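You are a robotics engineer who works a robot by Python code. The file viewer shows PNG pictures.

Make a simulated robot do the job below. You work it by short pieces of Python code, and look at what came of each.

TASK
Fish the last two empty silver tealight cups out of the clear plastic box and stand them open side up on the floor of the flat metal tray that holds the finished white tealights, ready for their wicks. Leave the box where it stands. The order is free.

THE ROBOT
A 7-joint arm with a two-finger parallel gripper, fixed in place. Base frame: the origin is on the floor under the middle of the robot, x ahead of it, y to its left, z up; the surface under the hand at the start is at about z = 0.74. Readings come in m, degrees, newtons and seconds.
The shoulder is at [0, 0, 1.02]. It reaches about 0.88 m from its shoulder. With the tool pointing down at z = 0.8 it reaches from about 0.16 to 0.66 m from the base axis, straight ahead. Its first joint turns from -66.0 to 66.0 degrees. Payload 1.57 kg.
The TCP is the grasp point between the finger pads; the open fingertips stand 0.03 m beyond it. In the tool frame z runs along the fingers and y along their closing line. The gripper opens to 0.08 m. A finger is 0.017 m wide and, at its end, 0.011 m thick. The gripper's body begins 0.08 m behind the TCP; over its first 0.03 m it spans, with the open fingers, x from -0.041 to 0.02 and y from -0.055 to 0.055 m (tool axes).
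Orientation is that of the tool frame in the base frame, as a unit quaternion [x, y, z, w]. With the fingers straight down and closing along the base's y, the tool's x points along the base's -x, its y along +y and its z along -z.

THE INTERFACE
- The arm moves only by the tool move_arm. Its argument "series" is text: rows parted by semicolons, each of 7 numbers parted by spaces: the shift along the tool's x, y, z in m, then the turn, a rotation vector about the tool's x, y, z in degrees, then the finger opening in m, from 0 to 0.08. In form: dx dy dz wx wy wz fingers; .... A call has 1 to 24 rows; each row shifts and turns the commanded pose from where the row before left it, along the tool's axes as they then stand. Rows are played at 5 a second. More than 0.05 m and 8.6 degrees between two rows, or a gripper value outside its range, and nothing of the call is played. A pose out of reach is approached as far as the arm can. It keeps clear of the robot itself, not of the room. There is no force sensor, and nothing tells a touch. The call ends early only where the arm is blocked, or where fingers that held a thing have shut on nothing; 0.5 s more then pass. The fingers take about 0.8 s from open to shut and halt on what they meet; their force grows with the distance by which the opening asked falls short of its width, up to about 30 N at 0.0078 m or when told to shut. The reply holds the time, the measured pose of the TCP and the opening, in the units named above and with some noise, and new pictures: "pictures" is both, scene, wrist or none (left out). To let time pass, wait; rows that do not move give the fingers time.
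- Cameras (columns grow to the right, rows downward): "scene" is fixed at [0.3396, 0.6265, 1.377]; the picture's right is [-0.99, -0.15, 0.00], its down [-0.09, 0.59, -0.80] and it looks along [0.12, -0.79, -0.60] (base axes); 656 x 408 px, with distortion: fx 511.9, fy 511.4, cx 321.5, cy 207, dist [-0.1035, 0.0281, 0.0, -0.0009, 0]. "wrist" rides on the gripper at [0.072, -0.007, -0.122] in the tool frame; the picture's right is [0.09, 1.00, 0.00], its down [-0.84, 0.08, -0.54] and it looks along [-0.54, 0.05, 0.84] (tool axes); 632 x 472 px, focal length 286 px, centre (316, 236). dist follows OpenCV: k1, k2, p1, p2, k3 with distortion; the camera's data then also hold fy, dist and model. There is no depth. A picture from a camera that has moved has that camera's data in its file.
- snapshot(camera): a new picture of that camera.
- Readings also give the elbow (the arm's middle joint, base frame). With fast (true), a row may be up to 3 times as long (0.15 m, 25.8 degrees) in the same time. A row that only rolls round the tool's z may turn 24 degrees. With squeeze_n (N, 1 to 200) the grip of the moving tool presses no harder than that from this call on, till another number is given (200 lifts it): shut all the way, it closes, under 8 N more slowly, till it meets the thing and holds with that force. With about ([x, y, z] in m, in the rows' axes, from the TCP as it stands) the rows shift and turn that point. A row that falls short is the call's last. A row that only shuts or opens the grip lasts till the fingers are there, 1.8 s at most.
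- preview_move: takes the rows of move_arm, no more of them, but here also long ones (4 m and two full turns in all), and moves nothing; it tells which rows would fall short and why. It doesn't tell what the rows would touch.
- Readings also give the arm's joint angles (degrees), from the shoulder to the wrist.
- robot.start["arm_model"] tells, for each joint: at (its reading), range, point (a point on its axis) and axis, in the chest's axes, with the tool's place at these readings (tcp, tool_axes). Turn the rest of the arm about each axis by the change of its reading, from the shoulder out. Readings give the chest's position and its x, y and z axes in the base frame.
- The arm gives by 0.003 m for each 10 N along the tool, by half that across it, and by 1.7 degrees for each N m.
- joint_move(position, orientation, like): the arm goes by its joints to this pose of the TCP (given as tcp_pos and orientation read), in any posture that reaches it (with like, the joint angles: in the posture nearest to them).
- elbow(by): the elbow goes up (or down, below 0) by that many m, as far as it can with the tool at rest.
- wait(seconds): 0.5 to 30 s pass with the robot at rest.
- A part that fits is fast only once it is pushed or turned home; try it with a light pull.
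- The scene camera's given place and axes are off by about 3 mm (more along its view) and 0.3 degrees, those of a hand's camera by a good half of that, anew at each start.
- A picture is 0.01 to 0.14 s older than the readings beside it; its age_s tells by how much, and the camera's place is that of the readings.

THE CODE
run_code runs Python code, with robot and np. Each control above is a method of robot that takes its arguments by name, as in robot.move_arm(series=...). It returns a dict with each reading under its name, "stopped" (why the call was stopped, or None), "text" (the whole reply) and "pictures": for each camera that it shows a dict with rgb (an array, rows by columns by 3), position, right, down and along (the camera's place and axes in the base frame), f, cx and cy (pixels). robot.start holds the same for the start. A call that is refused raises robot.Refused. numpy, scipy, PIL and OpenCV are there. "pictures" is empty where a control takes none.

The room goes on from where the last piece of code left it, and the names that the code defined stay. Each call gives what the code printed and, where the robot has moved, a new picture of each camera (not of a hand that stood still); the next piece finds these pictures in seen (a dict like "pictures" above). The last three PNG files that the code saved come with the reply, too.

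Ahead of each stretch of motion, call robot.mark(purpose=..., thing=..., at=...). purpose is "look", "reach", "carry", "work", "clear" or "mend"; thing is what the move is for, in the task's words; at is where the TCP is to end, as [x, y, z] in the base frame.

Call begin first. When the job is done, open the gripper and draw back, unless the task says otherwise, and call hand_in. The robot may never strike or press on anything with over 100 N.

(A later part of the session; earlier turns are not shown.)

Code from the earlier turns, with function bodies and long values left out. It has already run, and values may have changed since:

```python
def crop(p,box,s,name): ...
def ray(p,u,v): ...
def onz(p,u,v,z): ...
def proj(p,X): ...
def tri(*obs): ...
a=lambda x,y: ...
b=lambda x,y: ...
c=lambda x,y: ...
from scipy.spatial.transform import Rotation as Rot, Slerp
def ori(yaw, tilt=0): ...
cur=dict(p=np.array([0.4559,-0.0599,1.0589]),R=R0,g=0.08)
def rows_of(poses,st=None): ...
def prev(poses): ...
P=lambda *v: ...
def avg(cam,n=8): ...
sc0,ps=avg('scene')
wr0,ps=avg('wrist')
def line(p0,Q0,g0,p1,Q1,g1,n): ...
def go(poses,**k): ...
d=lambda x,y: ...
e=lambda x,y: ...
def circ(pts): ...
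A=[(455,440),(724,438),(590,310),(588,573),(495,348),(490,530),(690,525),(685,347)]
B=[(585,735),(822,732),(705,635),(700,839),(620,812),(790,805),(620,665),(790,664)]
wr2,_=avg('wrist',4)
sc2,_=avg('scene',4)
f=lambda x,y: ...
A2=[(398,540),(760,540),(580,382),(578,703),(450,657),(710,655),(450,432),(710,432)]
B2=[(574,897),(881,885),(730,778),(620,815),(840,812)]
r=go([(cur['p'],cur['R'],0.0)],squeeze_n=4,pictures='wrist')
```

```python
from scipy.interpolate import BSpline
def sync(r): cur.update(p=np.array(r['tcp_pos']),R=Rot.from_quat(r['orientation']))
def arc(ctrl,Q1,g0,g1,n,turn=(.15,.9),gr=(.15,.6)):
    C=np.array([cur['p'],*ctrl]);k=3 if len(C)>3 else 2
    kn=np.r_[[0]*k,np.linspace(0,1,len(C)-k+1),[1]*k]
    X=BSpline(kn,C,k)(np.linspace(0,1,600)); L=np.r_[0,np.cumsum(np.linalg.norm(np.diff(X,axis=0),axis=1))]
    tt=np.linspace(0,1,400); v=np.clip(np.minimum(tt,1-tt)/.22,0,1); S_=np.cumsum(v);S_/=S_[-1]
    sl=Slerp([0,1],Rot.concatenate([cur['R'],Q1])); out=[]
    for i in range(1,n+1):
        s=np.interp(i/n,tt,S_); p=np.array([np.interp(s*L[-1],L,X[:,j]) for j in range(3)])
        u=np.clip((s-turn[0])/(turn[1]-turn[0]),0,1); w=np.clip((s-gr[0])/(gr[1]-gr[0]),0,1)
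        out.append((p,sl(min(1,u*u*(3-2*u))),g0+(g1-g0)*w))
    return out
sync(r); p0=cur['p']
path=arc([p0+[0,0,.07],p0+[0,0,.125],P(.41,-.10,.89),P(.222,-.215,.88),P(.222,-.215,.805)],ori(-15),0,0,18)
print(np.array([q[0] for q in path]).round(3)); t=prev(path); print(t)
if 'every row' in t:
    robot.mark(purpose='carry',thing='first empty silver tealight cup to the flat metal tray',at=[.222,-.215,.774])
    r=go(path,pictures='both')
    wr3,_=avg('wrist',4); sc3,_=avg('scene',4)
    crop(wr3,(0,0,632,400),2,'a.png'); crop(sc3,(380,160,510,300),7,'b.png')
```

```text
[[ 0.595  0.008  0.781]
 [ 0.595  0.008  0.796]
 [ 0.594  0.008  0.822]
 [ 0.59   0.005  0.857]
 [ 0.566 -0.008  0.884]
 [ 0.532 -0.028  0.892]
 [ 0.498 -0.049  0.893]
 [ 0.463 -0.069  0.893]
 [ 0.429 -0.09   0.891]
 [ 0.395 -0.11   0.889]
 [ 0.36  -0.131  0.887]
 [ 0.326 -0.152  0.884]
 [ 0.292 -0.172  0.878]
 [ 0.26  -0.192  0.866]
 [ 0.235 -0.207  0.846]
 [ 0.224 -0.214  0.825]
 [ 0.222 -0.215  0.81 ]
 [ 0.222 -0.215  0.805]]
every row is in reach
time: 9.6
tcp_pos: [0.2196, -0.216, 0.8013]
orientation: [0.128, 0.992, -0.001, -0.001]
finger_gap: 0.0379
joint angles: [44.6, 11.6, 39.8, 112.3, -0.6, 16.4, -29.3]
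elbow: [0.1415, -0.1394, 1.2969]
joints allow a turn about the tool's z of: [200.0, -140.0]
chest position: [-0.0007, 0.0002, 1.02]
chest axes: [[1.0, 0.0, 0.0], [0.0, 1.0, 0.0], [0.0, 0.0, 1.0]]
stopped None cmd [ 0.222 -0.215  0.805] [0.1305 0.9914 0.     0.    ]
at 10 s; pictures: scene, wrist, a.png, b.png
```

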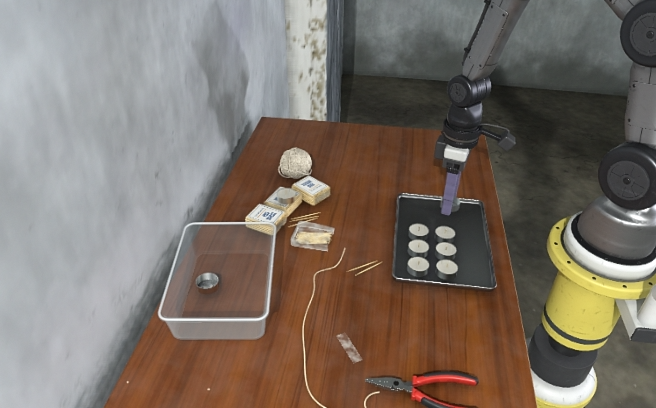

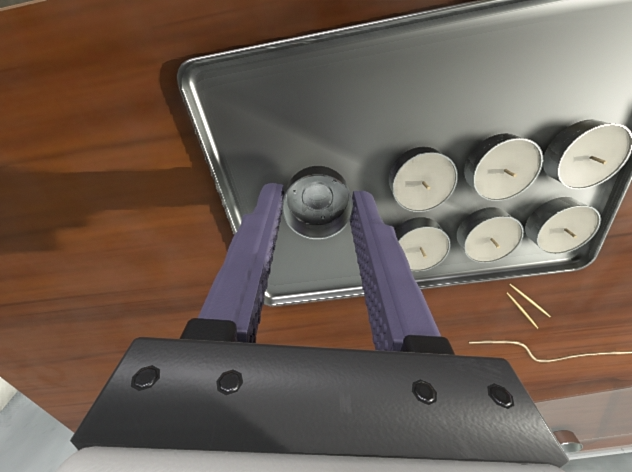

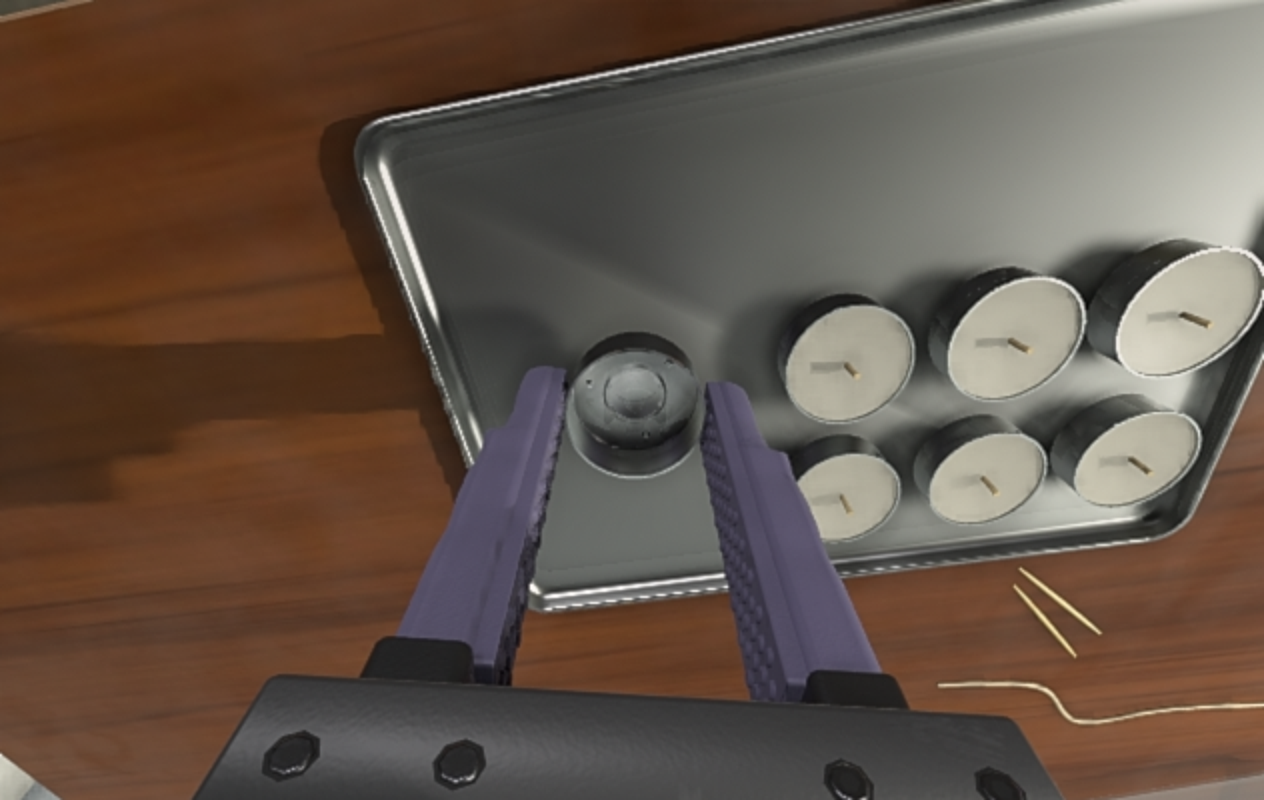

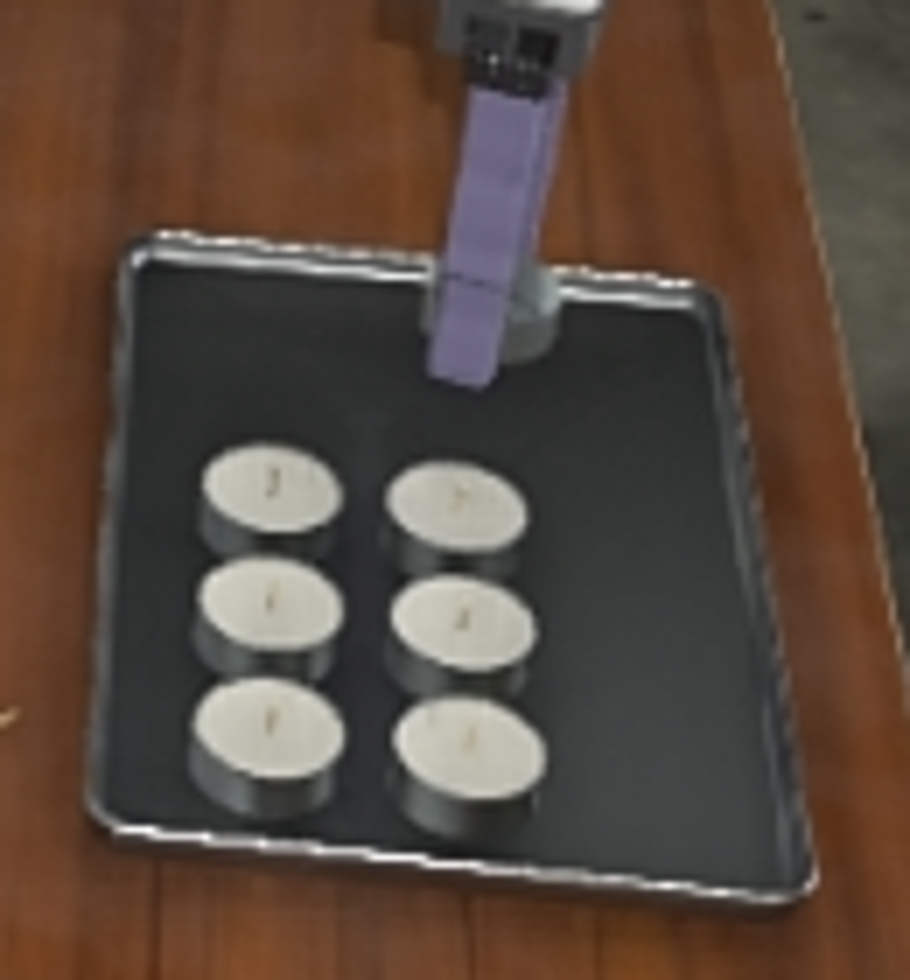

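```python
crop(wr3,(260,120,560,280),5,'a.png')
h=lambda x,y:(wr3,x/2-.5,y/2-.5)
print(tri(h(849,361),b(456,367)),tri(h(1015,337),b(463,484)),tri(h(987,477),b(270,465)),tri(h(1137,457),b(268,588)))
print('toothpicks',tri(h(1021,569),(wr0,316.3,3)),tri(h(1101,633),(wr0,346,53.3)),tri(h(1075,657),(wr0,339.3,66)),tri(h(938,686),(wr0,292,71.3)))
```

```text
(array([ 0.2244, -0.1485,  0.7548]), [0.0022, 0.0022]) (array([ 0.2245, -0.0992,  0.7554]), [0.0023, 0.0023]) (array([ 0.2751, -0.0996,  0.7559]), [0.0026, 0.0026]) (array([ 0.2751, -0.0508,  0.7564]), [0.0022, 0.0022])
toothpicks (array([ 0.3363, -0.071 ,  0.7448]), [0.0007, 0.0007]) (array([ 0.3827, -0.028 ,  0.745 ]), [0.0003, 0.0003]) (array([ 0.3977, -0.0352,  0.745 ]), [0.0008, 0.0008]) (array([ 0.4092, -0.0963,  0.745 ]), [0.0006, 0.0006])
at 10 s; pictures: a.png
```

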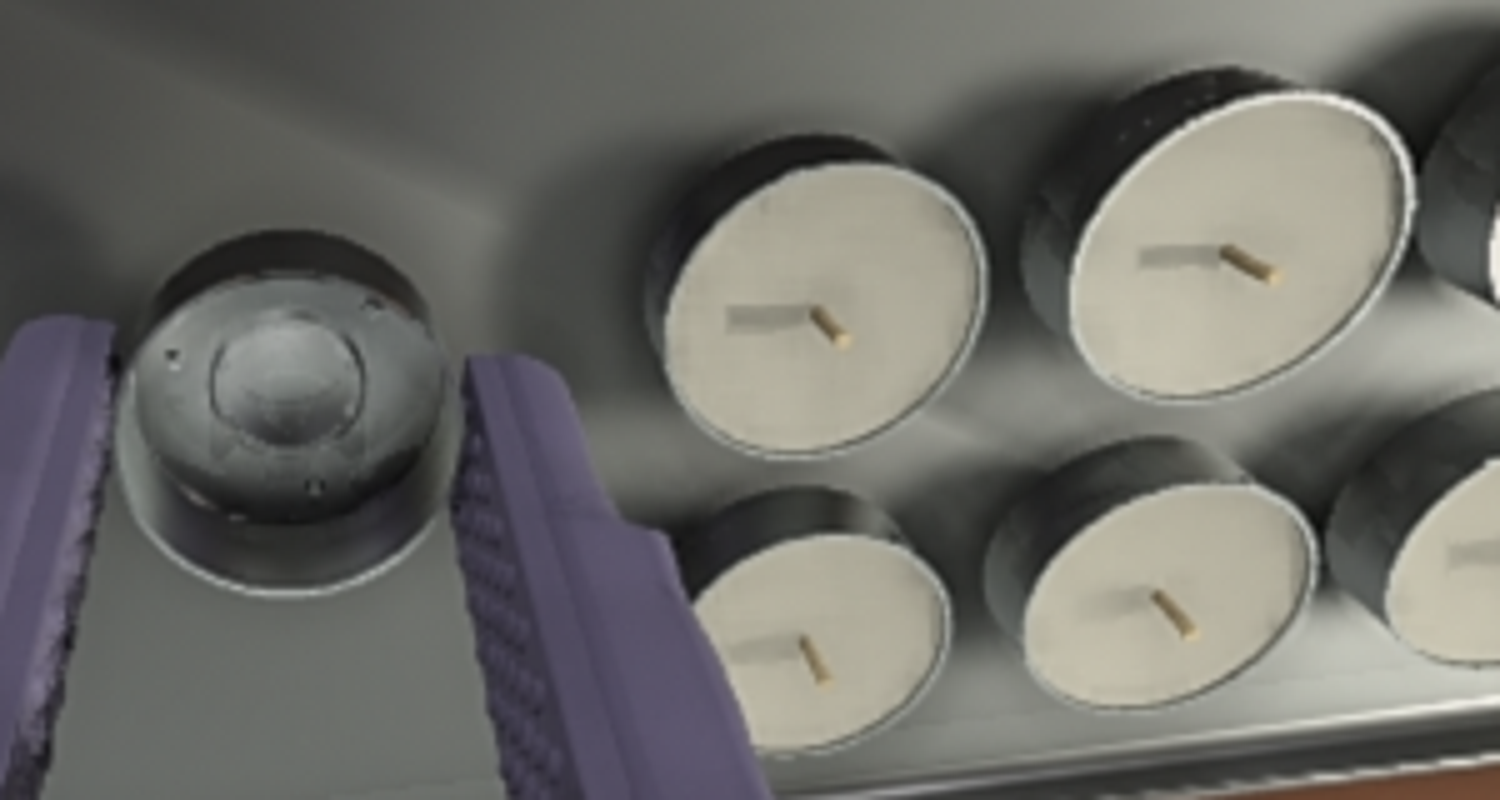

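```python
k_=lambda x,y:(wr3,260+x/5-.5,120+y/5-.5)
H=[(117,430),(290,595),(295,273),(170,550),(410,553),(170,322),(420,322)]
T1=[(665,335),(987,280),(855,163),(795,457),(720,222),(935,398),(700,420),(950,200)]
T2=[(1071,300),(1413,195),(1295,95),(1180,401),(1150,160),(1330,335),(1100,372),(1385,128)]
T3=[(1024,640),(1315,560),(1210,484),(1120,710),(1085,528),(1255,660)]
for z in(.781,.783,.785,.787): print(z,circ([onz(*k_(*q),z) for q in H]))
for z in(.752,.755,.758,.761): print(z,[circ([onz(*k_(*q),z) for q in T])[0] for T in(T1,T2,T3)])
print('tray edge',[onz(*h(*q),.75).round(3) for q in[(365,190),(465,455),(535,605),(700,595)]],'floor edge',[onz(*h(*q),.74).round(3) for q in[(405,200),(480,420),(560,585)]])
```

```text
0.781 (array([ 0.2222, -0.2157,  0.02  ]), np.float64(0.0002))
0.783 (array([ 0.2212, -0.2155,  0.0197]), np.float64(0.0002))
0.785 (array([ 0.2202, -0.2154,  0.0194]), np.float64(0.0002))
0.787 (array([ 0.2192, -0.2152,  0.0191]), np.float64(0.0002))
0.752 [array([ 0.2303, -0.1479,  0.02  ]), array([ 0.2303, -0.0973,  0.0197]), array([ 0.2827, -0.0976,  0.0197])]
0.755 [array([ 0.2289, -0.1489,  0.0197]), array([ 0.2288, -0.0992,  0.0193]), array([ 0.2804, -0.0994,  0.0194])]
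0.758 [array([ 0.2275, -0.1499,  0.0193]), array([ 0.2274, -0.101 ,  0.019 ]), array([ 0.2781, -0.1013,  0.019 ])]
0.761 [array([ 0.2261, -0.1508,  0.019 ]), array([ 0.226 , -0.1029,  0.0187]), array([ 0.2757, -0.1031,  0.0187])]
tray edge [array([ 0.156, -0.281,  0.75 ]), array([ 0.242, -0.281,  0.75 ]), array([ 0.319, -0.275,  0.75 ]), array([ 0.324, -0.205,  0.75 ])] floor edge [array([ 0.161, -0.275,  0.74 ]), array([ 0.235, -0.275,  0.74 ]), array([ 0.318, -0.265,  0.74 ])]
at 10 s; pictures: none, as the robot has not moved
```

```python
cur['p']=P(.2194,-.2157,.8003)  # the commanded pose as the robot keeps it
robot.mark(purpose='carry',thing='first empty silver tealight cup onto the tray floor',at=[.224,-.217,.771])
r=go(line(cur['p'],cur['R'],0,P(.224,-.217,.7708),cur['R'],0,4),pictures='both')
wr4,_=avg('wrist',4); sc4,_=avg('scene',4)
crop(wr4,(220,120,560,300),4,'a.png'); crop(sc4,(400,180,490,260),10,'b.png')
```

```text
time: 10.6
tcp_pos: [0.2235, -0.2166, 0.773]
orientation: [0.128, 0.992, 0.0, -0.001]
finger_gap: 0.0379
joint angles: [44.1, 15.8, 42.0, 109.7, -0.5, 12.7, -28.9]
elbow: [0.1598, -0.1534, 1.2705]
joints allow a turn about the tool's z of: [200.0, -140.0]
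chest position: [-0.0007, 0.0003, 1.02]
chest axes: [[1.0, 0.0, 0.0001], [0.0, 1.0, -0.0001], [-0.0001, 0.0001, 1.0]]
stopped None cmd [ 0.224  -0.217   0.7708] [0.1305 0.9914 0.     0.    ]
at 11 s; pictures: scene, wrist, a.png, b.png
```

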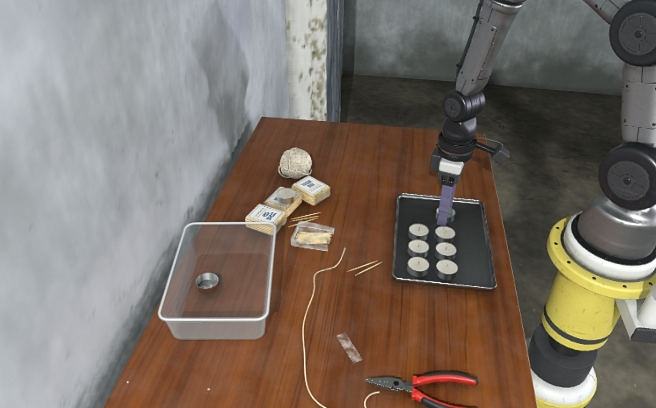

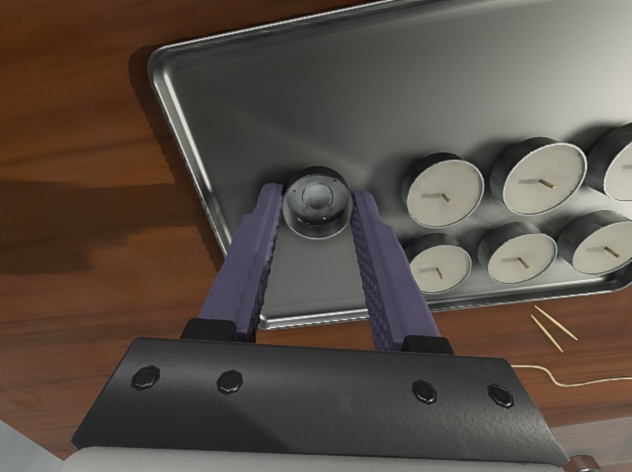

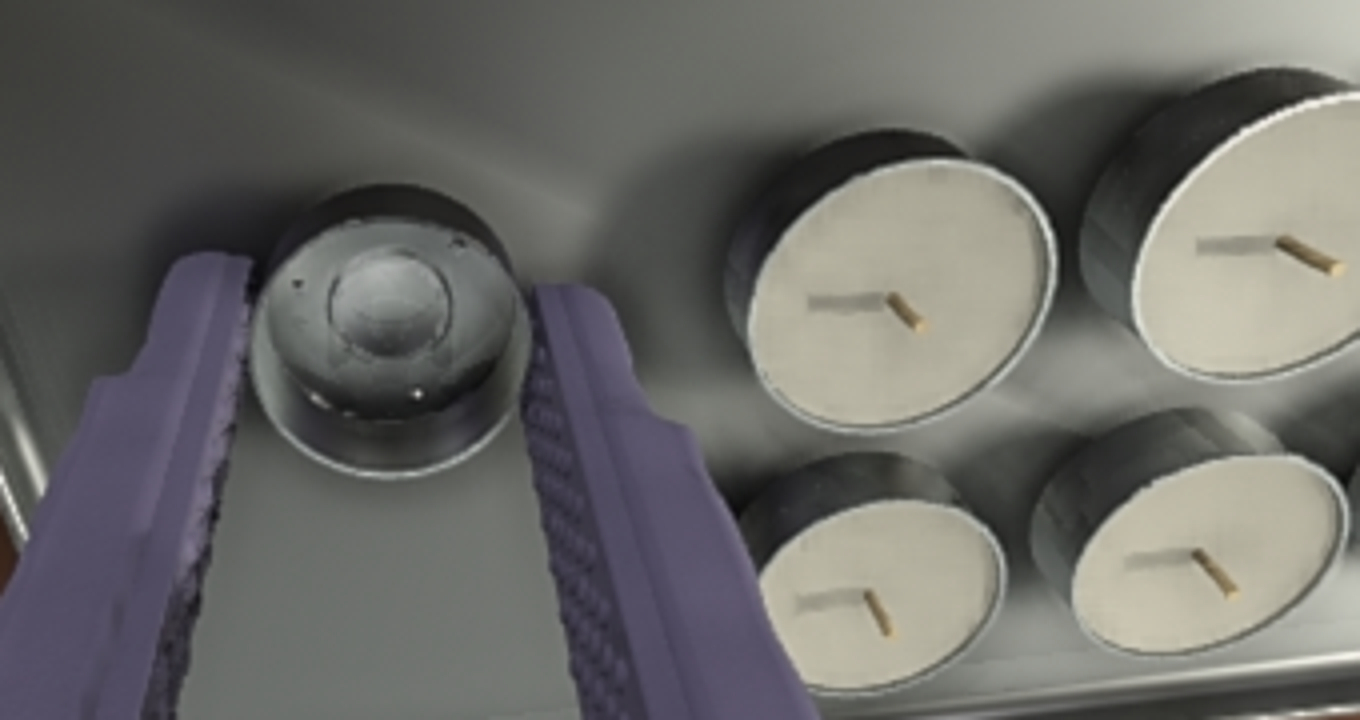

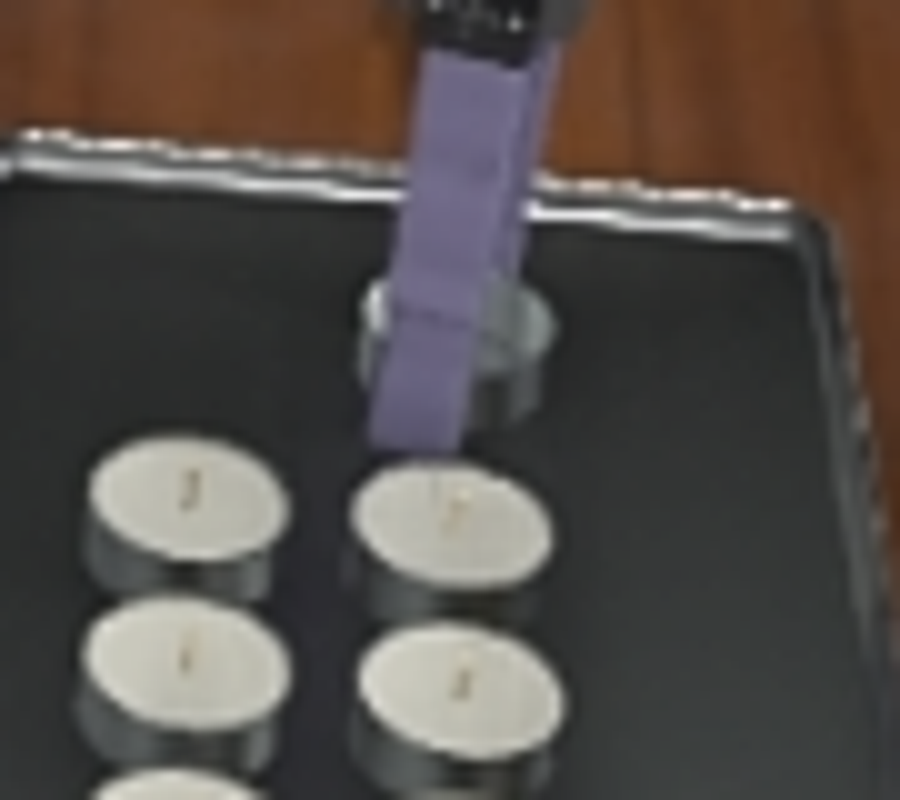

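```python
m_=lambda x,y:(wr4,220+x/4-.5,120+y/4-.5)
H4=[(253,345),(390,476),(395,218),(295,440),(488,442),(296,258),(496,258)]
U1=[(749,325),(1055,258),(925,159),(865,433),(820,205),(990,375),(785,405),(1020,190)]
U3=[(1073,590),(1347,520),(1255,455),(1160,655),(1140,490),(1290,607)]
for z in(.752,.755,.758): print(z,[circ([onz(*m_(*q),z) for q in T]) for T in(H4,U1,U3)])
print(tri(m_(891,298),k_(815,312)),tri(m_(1282,243),k_(1226,252)),tri(m_(1198,554),k_(1158,597)),tri(m_(870,595),k_(805,641)))
```

```text
0.752 [(array([ 0.2257, -0.2155,  0.0199]), np.float64(0.0003)), (array([ 0.2292, -0.1463,  0.02  ]), np.float64(0.0009)), (array([ 0.2821, -0.0954,  0.0198]), np.float64(0.0004))]
0.755 [(array([ 0.2242, -0.2152,  0.0195]), np.float64(0.0003)), (array([ 0.2277, -0.1475,  0.0196]), np.float64(0.0009)), (array([ 0.2794, -0.0977,  0.0194]), np.float64(0.0004))]
0.758 [(array([ 0.2227, -0.215 ,  0.0191]), np.float64(0.0003)), (array([ 0.2261, -0.1488,  0.0192]), np.float64(0.0009)), (array([ 0.2767, -0.0999,  0.019 ]), np.float64(0.0004))]
(array([ 0.2235, -0.1519,  0.7624]), [0.0009, 0.0009]) (array([ 0.2231, -0.1058,  0.7638]), [0.0008, 0.0008]) (array([ 0.2757, -0.1023,  0.7585]), [0.001, 0.001]) (array([ 0.2772, -0.1495,  0.7564]), [0.0009, 0.0009])
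at 11 s; pictures: none, as the robot has not moved
```

```python
p0=cur['p']
robot.mark(purpose='clear',thing='first empty silver tealight cup',at=[.224,-.217,.772])
r=go([(p0,cur['R'],.056)],pictures='wrist')
crop(r['pictures']['wrist'],(220,120,560,300),3,'c.png')
assert r['finger_gap']>.05
path=arc([p0+[0,0,.06],p0+[0,0,.11],P(.43,-.085,.89),P(.629,.046,.90),P(.629,.046,.83)],ori(8),.056,.056,18)
print(np.array([q[0] for q in path]).round(3)); t=prev(path); print(t)
if 'every row' in t:
    robot.mark(purpose='reach',thing='second empty silver tealight cup',at=[.631,.046,.773])
    r=go(path,pictures='both')
    wr5,_=avg('wrist',4); sc5,_=avg('scene',4)
    crop(wr5,(200,80,440,280),5,'a.png'); crop(sc5,(380,180,510,300),7,'b.png')
```

```text
time: 11.2
tcp_pos: [0.224, -0.2175, 0.7735]
orientation: [0.133, 0.991, 0.001, -0.002]
finger_gap: 0.0556
joint angles: [44.2, 15.9, 41.9, 109.6, -0.5, 12.8, -28.6]
elbow: [0.1598, -0.1548, 1.2703]
joints allow a turn about the tool's z of: [200.0, -140.0]
chest position: [-0.0007, 0.0002, 1.02]
chest axes: [[1.0, 0.0, 0.0], [0.0, 1.0, 0.0], [0.0, 0.0, 1.0]]
stopped None cmd [ 0.224  -0.217   0.7708] [0.1305 0.9914 0.     0.    ]
[[ 0.224 -0.217  0.776]
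 [ 0.224 -0.217  0.793]
 [ 0.225 -0.216  0.819]
 [ 0.236 -0.209  0.854]
 [ 0.267 -0.189  0.873]
 [ 0.302 -0.167  0.88 ]
 [ 0.337 -0.144  0.885]
 [ 0.372 -0.122  0.887]
 [ 0.408 -0.099  0.889]
 [ 0.443 -0.076  0.891]
 [ 0.478 -0.053  0.892]
 [ 0.513 -0.03   0.893]
 [ 0.549 -0.007  0.891]
 [ 0.583  0.016  0.885]
 [ 0.612  0.035  0.87 ]
 [ 0.626  0.044  0.85 ]
 [ 0.629  0.046  0.835]
 [ 0.629  0.046  0.83 ]]
every row is in reach
time: 15.1
tcp_pos: [0.629, 0.0471, 0.8284]
orientation: [-0.068, 0.998, -0.001, -0.002]
finger_gap: 0.0559
joint angles: [-4.4, 65.1, 6.2, 40.4, -0.1, 68.7, -3.6]
elbow: [0.3524, 0.0268, 1.1301]
joints allow a turn about the tool's z of: [170.0, -160.0]
chest position: [-0.0007, 0.0002, 1.02]
chest axes: [[1.0, 0.0, 0.0], [0.0, 1.0, 0.0], [0.0, 0.0, 1.0]]
stopped None cmd [0.629 0.046 0.83 ] [-0.0698  0.9976  0.     -0.    ]
at 15 s; pictures: scene, wrist, c.png, a.png, b.png
```

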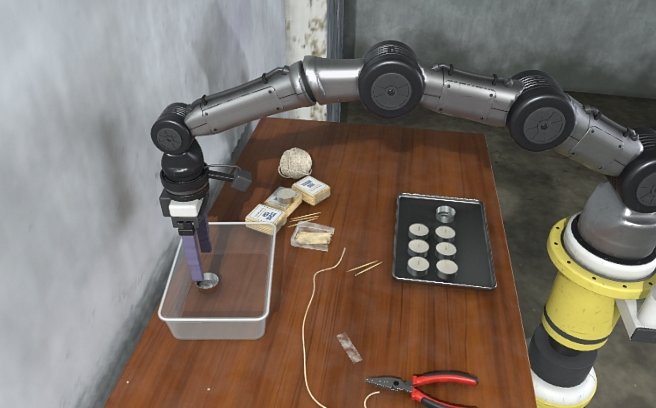

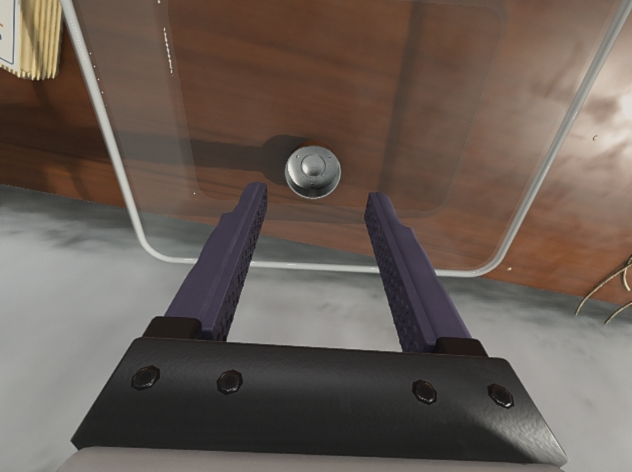

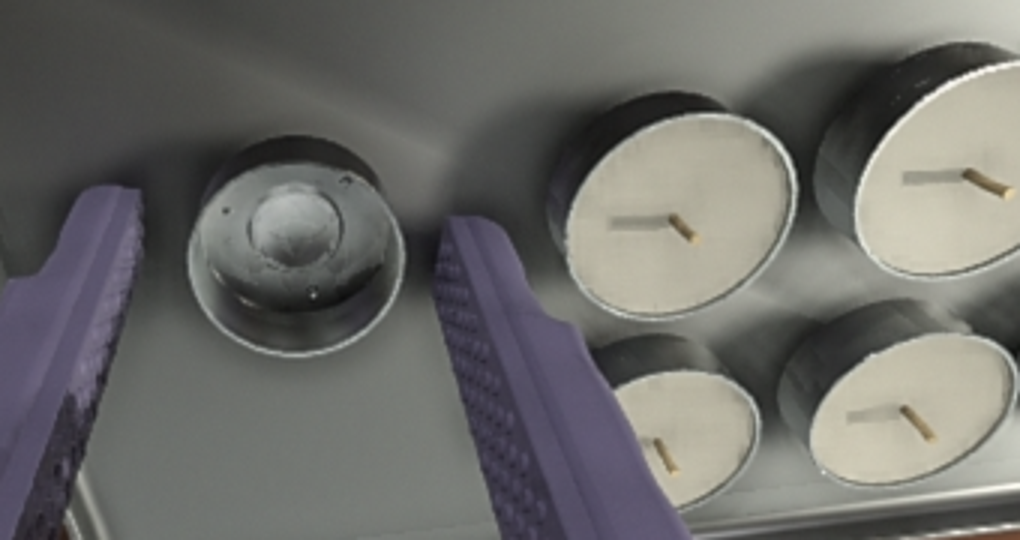

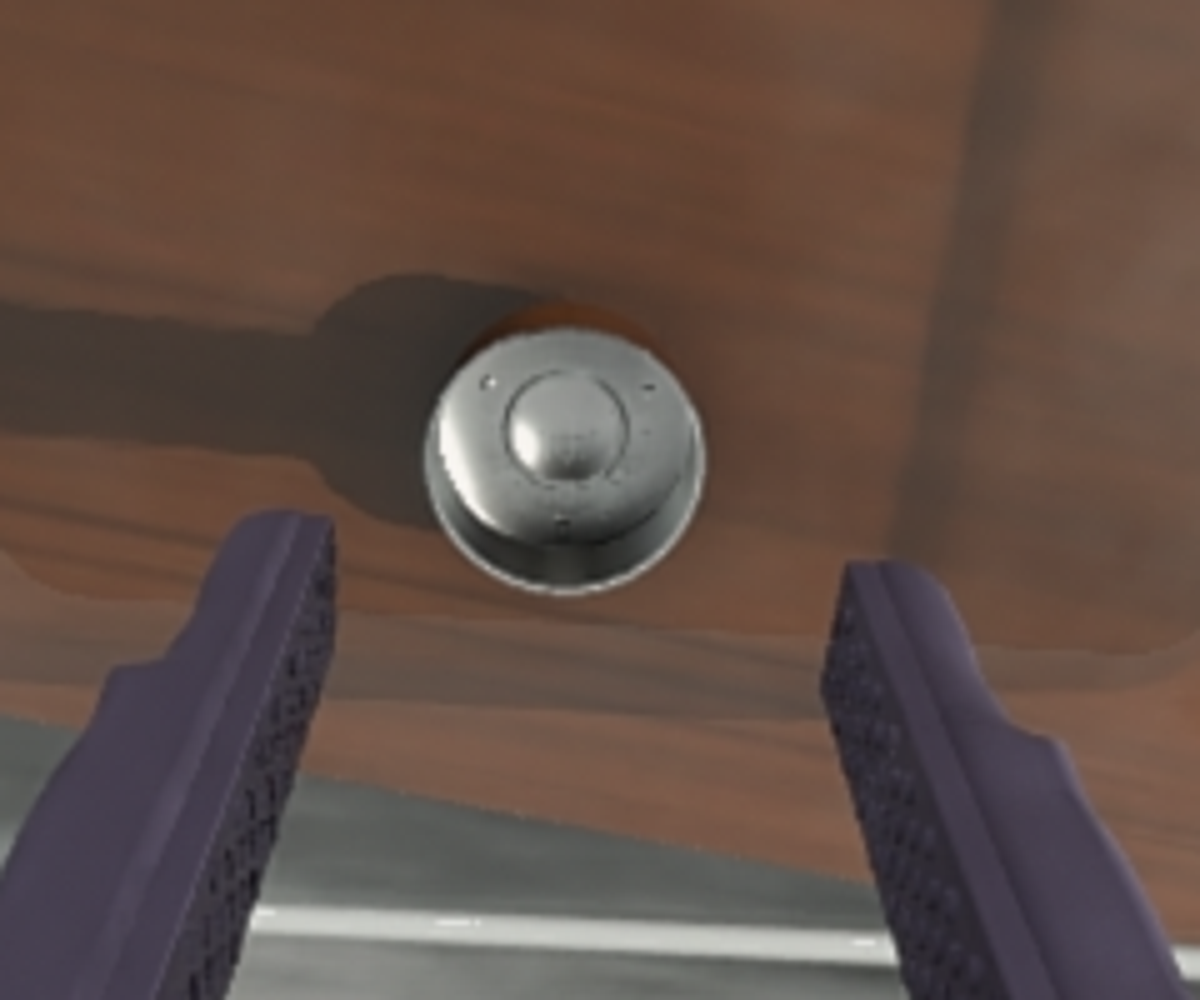

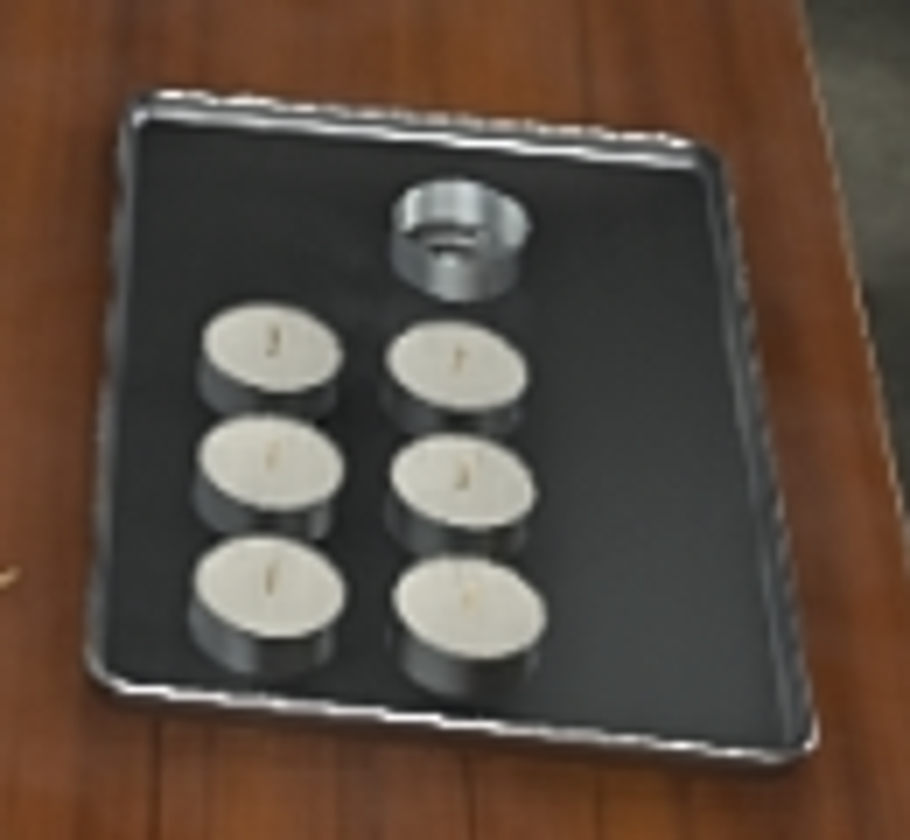

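```python
n_=lambda x,y:(wr5,200+x/5-.5,80+y/5-.5)
B5=[(426,460),(704,460),(565,328),(565,595),(463,550),(668,550),(465,366),(665,366)]
for z in(.753,.756,.759): print(z,circ([onz(*n_(*q),z) for q in B5]))
df=np.abs(sc5['rgb'].astype(int)-sc0['rgb']).max(2); crop(dict(rgb=np.clip(df*4,0,255).astype(np.uint8)),(140,130,520,400),3,'a.png')
```

```text
0.753 (array([0.6315, 0.0445, 0.02  ]), np.float64(0.0002))
0.756 (array([0.6304, 0.0443, 0.0197]), np.float64(0.0002))
0.759 (array([0.6293, 0.0441, 0.0194]), np.float64(0.0002))
at 15 s; pictures: a.png
```

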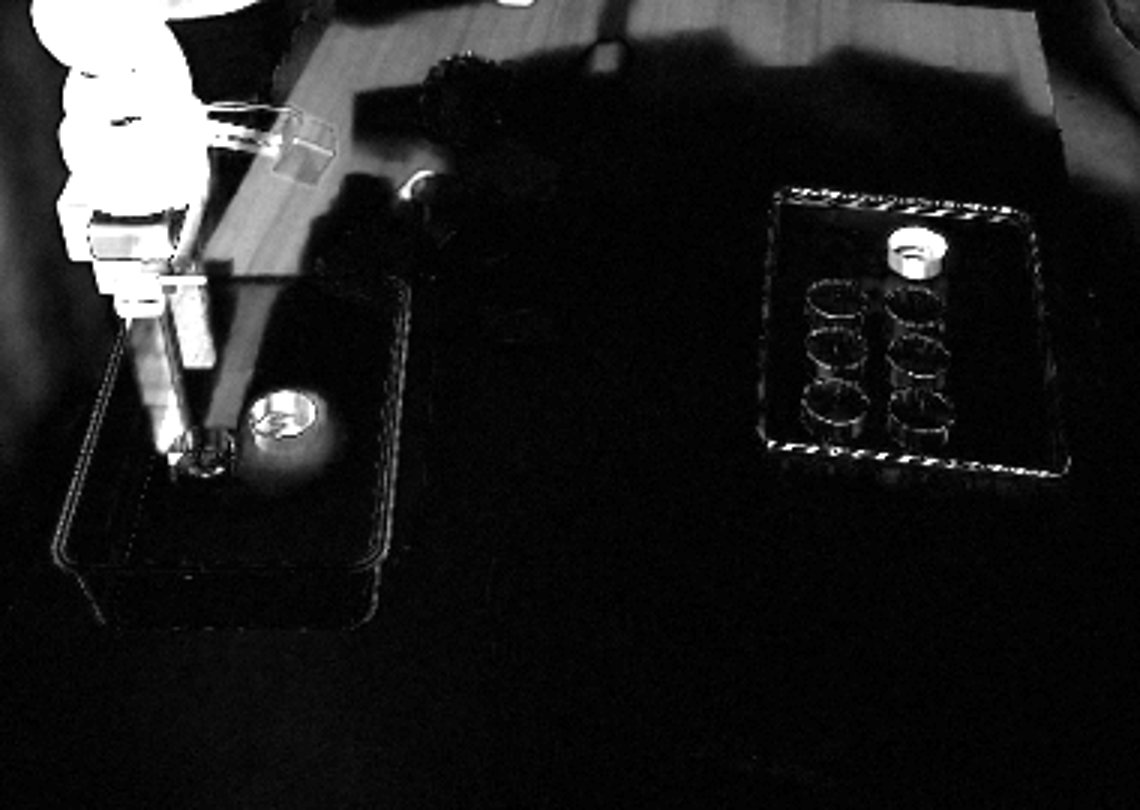

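```python
robot.mark(purpose='reach',thing='second empty silver tealight cup',at=[.630,.0445,.7775])
p1=cur['p']+[.0008,-.0026,-.051]
r=go(line(cur['p'],cur['R'],.056,p1,cur['R'],.056,4)+[(p1,cur['R'],.056),(p1,cur['R'],0.0)],squeeze_n=4,pictures='both')
wr6,_=avg('wrist',4); sc6,_=avg('scene',4)
crop(wr6,(200,100,440,300),4,'a.png'); crop(sc6,(165,235,255,315),10,'b.png')
```

```text
time: 18.0
tcp_pos: [0.6293, 0.0457, 0.777]
orientation: [-0.069, 0.998, -0.001, -0.001]
finger_gap: 0.0372
joint angles: [-4.1, 69.1, 7.7, 39.2, -0.1, 64.1, -3.8]
elbow: [0.3561, 0.0271, 1.1006]
joints allow a turn about the tool's z of: [170.0, -160.0]
chest position: [-0.0007, 0.0002, 1.02]
chest axes: [[1.0, 0.0, 0.0], [0.0, 1.0, 0.0], [0.0, 0.0, 1.0]]
stopped None cmd [0.6298 0.0434 0.779 ] [-0.0698  0.9976  0.     -0.    ]
at 18 s; pictures: scene, wrist, a.png, b.png
```

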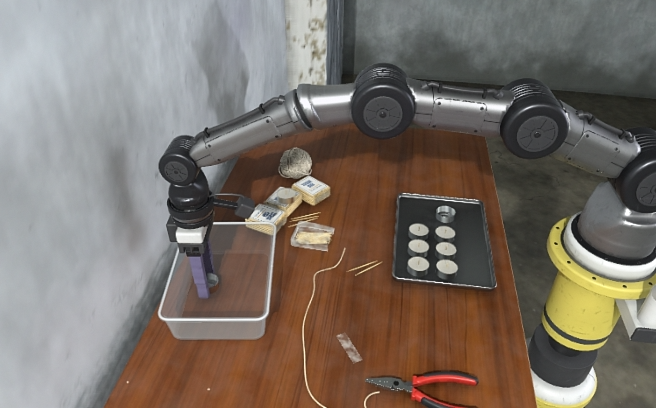

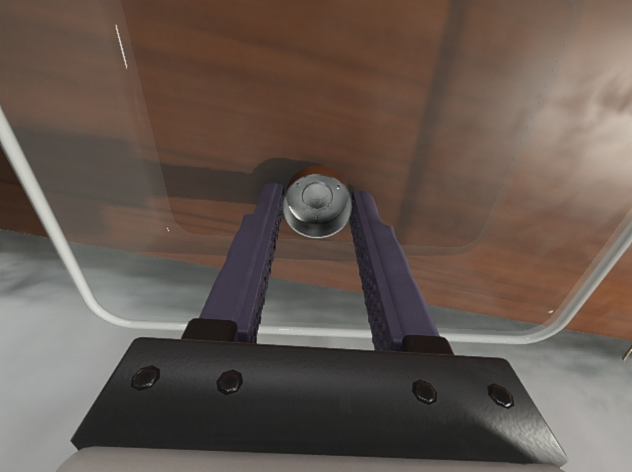

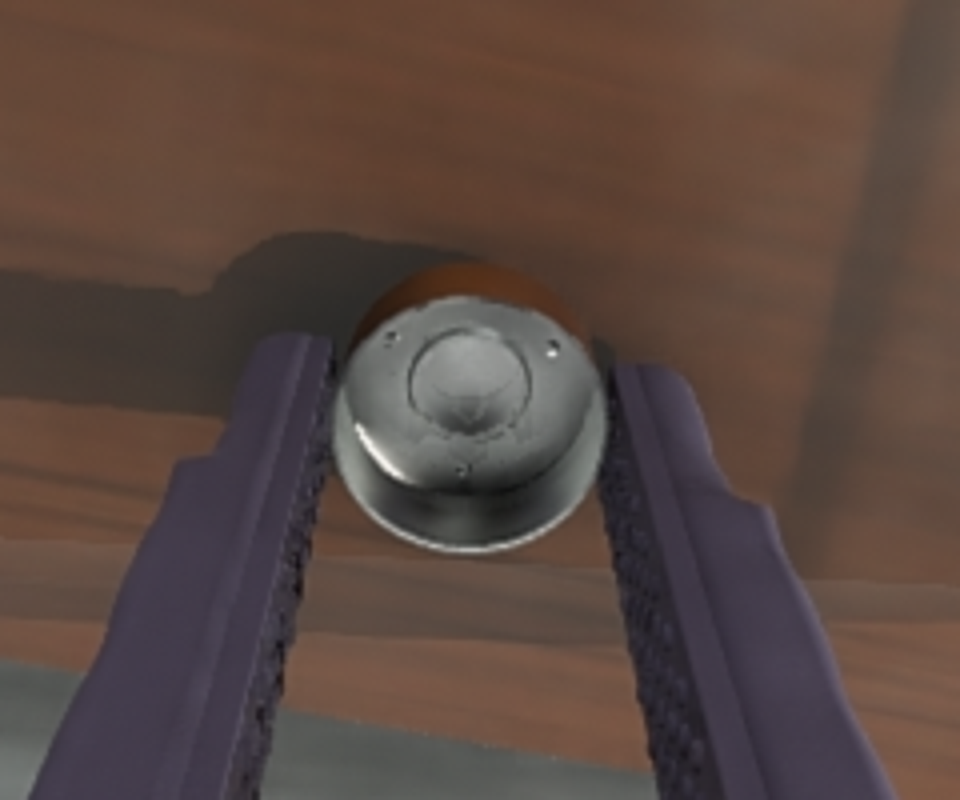

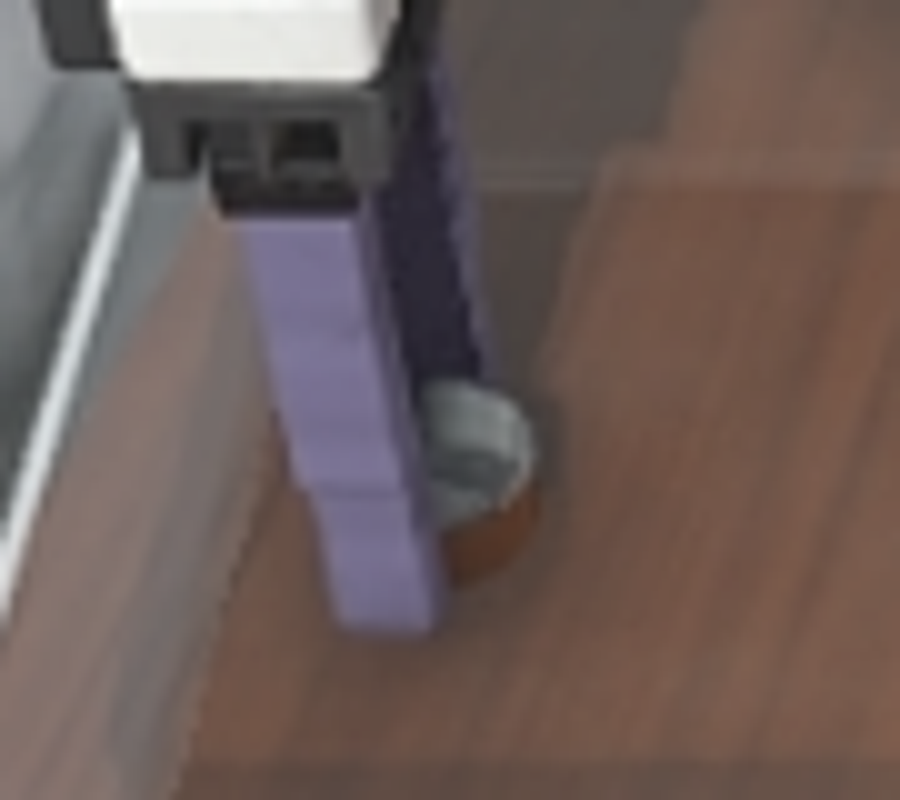

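```python
p0=cur['p']
path=arc([p0+[0,0,.07],p0+[0,0,.12],P(.45,-.09,.89),P(.277,-.217,.885),P(.277,-.217,.84),P(.277,-.217,.7748)],ori(-15),0,0,21,turn=(.15,.85))
print(np.array([q[0] for q in path]).round(3)); t=prev(path); print(t)
if 'every row' in t:
    robot.mark(purpose='carry',thing='second empty silver tealight cup onto the tray floor',at=[.277,-.217,.7755])
    r=go(path,pictures='both')
    wr7,_=avg('wrist',4); sc7,_=avg('scene',4)
    crop(wr7,(180,40,560,300),3,'a.png'); crop(sc7,(385,180,475,260),10,'b.png')
```

```text
[[ 0.63   0.043  0.783]
 [ 0.63   0.043  0.795]
 [ 0.63   0.043  0.816]
 [ 0.628  0.042  0.844]
 [ 0.616  0.033  0.875]
 [ 0.588  0.013  0.888]
 [ 0.559 -0.009  0.892]
 [ 0.529 -0.031  0.893]
 [ 0.499 -0.053  0.892]
 [ 0.47  -0.075  0.891]
 [ 0.44  -0.097  0.89 ]
 [ 0.41  -0.119  0.889]
 [ 0.381 -0.141  0.887]
 [ 0.351 -0.163  0.885]
 [ 0.321 -0.184  0.88 ]
 [ 0.293 -0.205  0.867]
 [ 0.279 -0.215  0.838]
 [ 0.277 -0.217  0.81 ]
 [ 0.277 -0.217  0.79 ]
 [ 0.277 -0.217  0.779]
 [ 0.277 -0.217  0.775]]
every row is in reach
time: 22.5
tcp_pos: [0.2769, -0.2182, 0.7763]
orientation: [0.128, 0.992, -0.001, -0.002]
finger_gap: 0.0379
joint angles: [38.2, 21.6, 36.3, 104.8, -0.6, 17.6, -23.0]
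elbow: [0.1881, -0.1493, 1.2662]
joints allow a turn about the tool's z of: [190.0, -150.0]
chest position: [-0.0007, 0.0002, 1.02]
chest axes: [[1.0, 0.0, 0.0], [0.0, 1.0, 0.0], [0.0, 0.0, 1.0]]
stopped None cmd [ 0.277  -0.217   0.7748] [0.1305 0.9914 0.     0.    ]
at 23 s; pictures: scene, wrist, a.png, b.png
```

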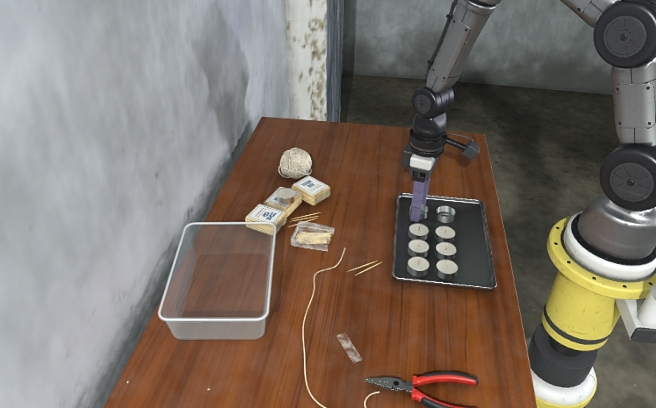

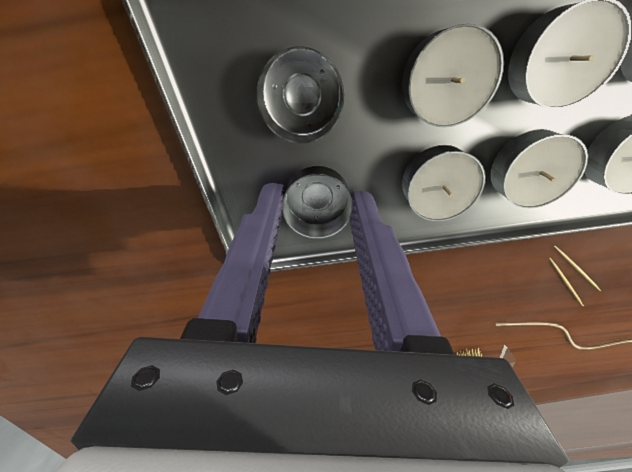

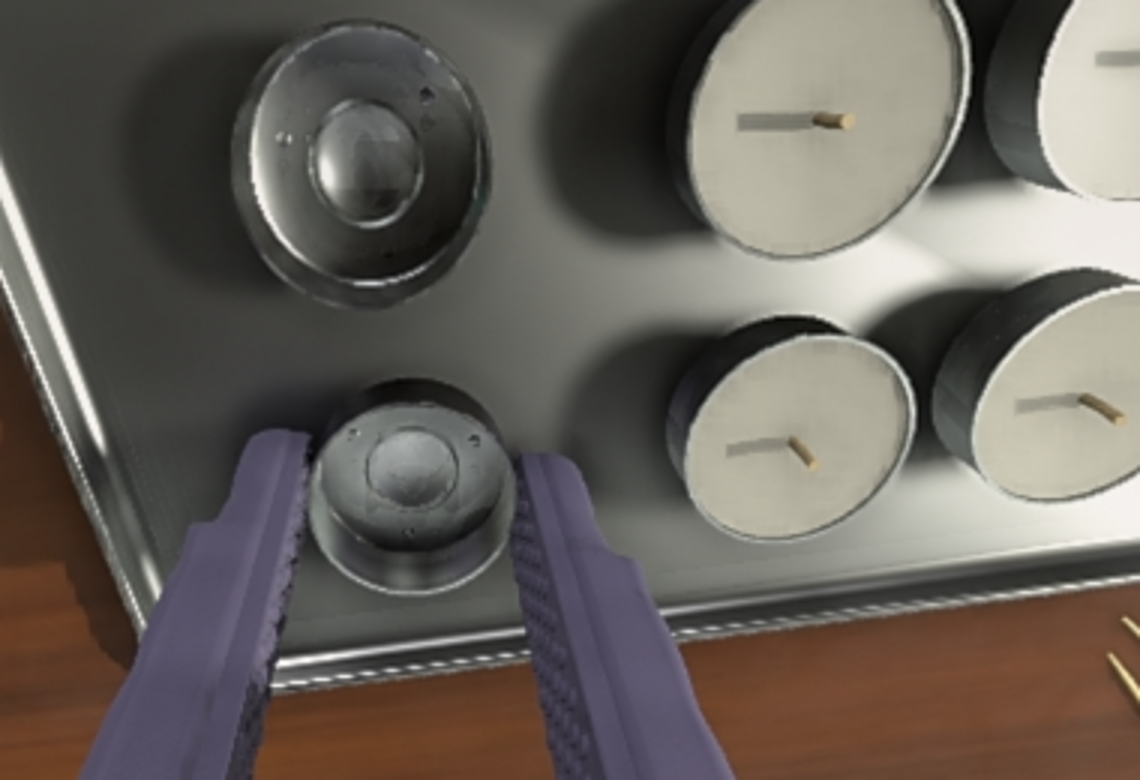

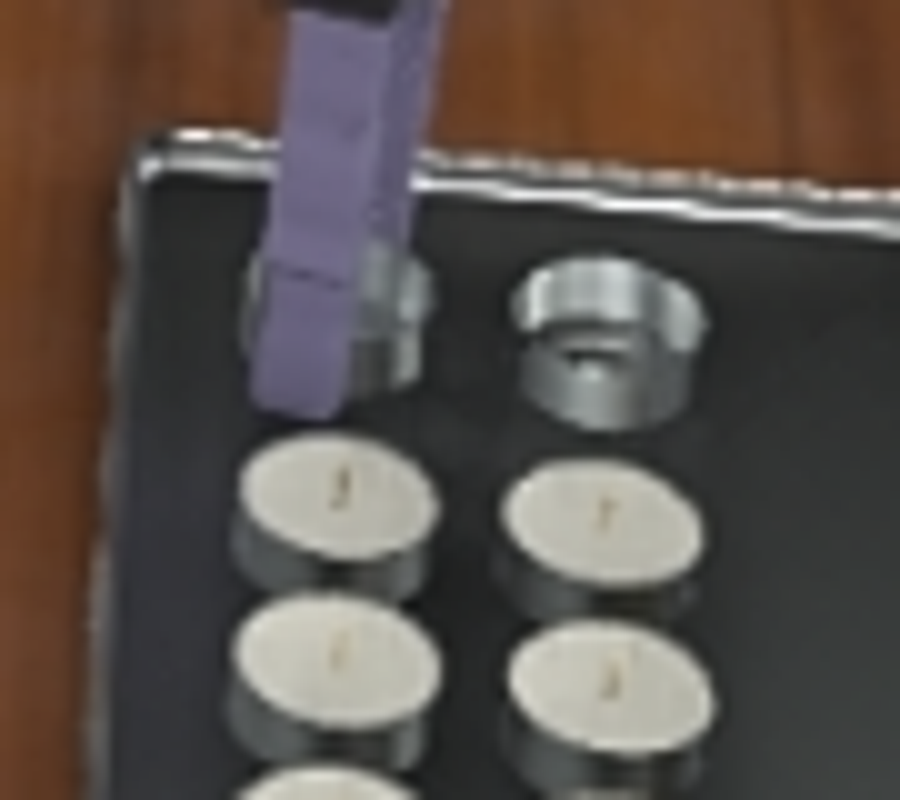

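```python
p0=cur['p']
robot.mark(purpose='clear',thing='second empty silver tealight cup',at=[.277,-.217,.895])
r=go([(p0,cur['R'],.056)]+line(p0,cur['R'],.056,p0+[0,0,.12],cur['R'],.056,6),pictures='both')
wr8,_=avg('wrist',4); sc8,_=avg('scene',4)
crop(wr8,(180,20,560,260),3,'a.png'); crop(sc8,(380,180,510,300),7,'b.png')
df=np.abs(sc8['rgb'].astype(int)-sc0['rgb']).max(2); crop(dict(rgb=np.clip(df*3,0,255).astype(np.uint8)),(100,110,540,408),3,'c.png')
```

```text
time: 24.6
tcp_pos: [0.2757, -0.2162, 0.8976]
orientation: [0.128, 0.992, -0.001, -0.002]
finger_gap: 0.0563
joint angles: [38.0, 8.4, 27.2, 108.4, -0.2, 36.1, -23.1]
elbow: [0.1251, -0.0961, 1.3355]
joints allow a turn about the tool's z of: [190.0, -150.0]
chest position: [-0.0007, 0.0002, 1.02]
chest axes: [[1.0, 0.0, 0.0], [0.0, 1.0, 0.0], [0.0, 0.0, 1.0]]
stopped None cmd [ 0.277  -0.217   0.8948] [0.1305 0.9914 0.     0.    ]
at 25 s; pictures: scene, wrist, a.png, b.png, c.png
```

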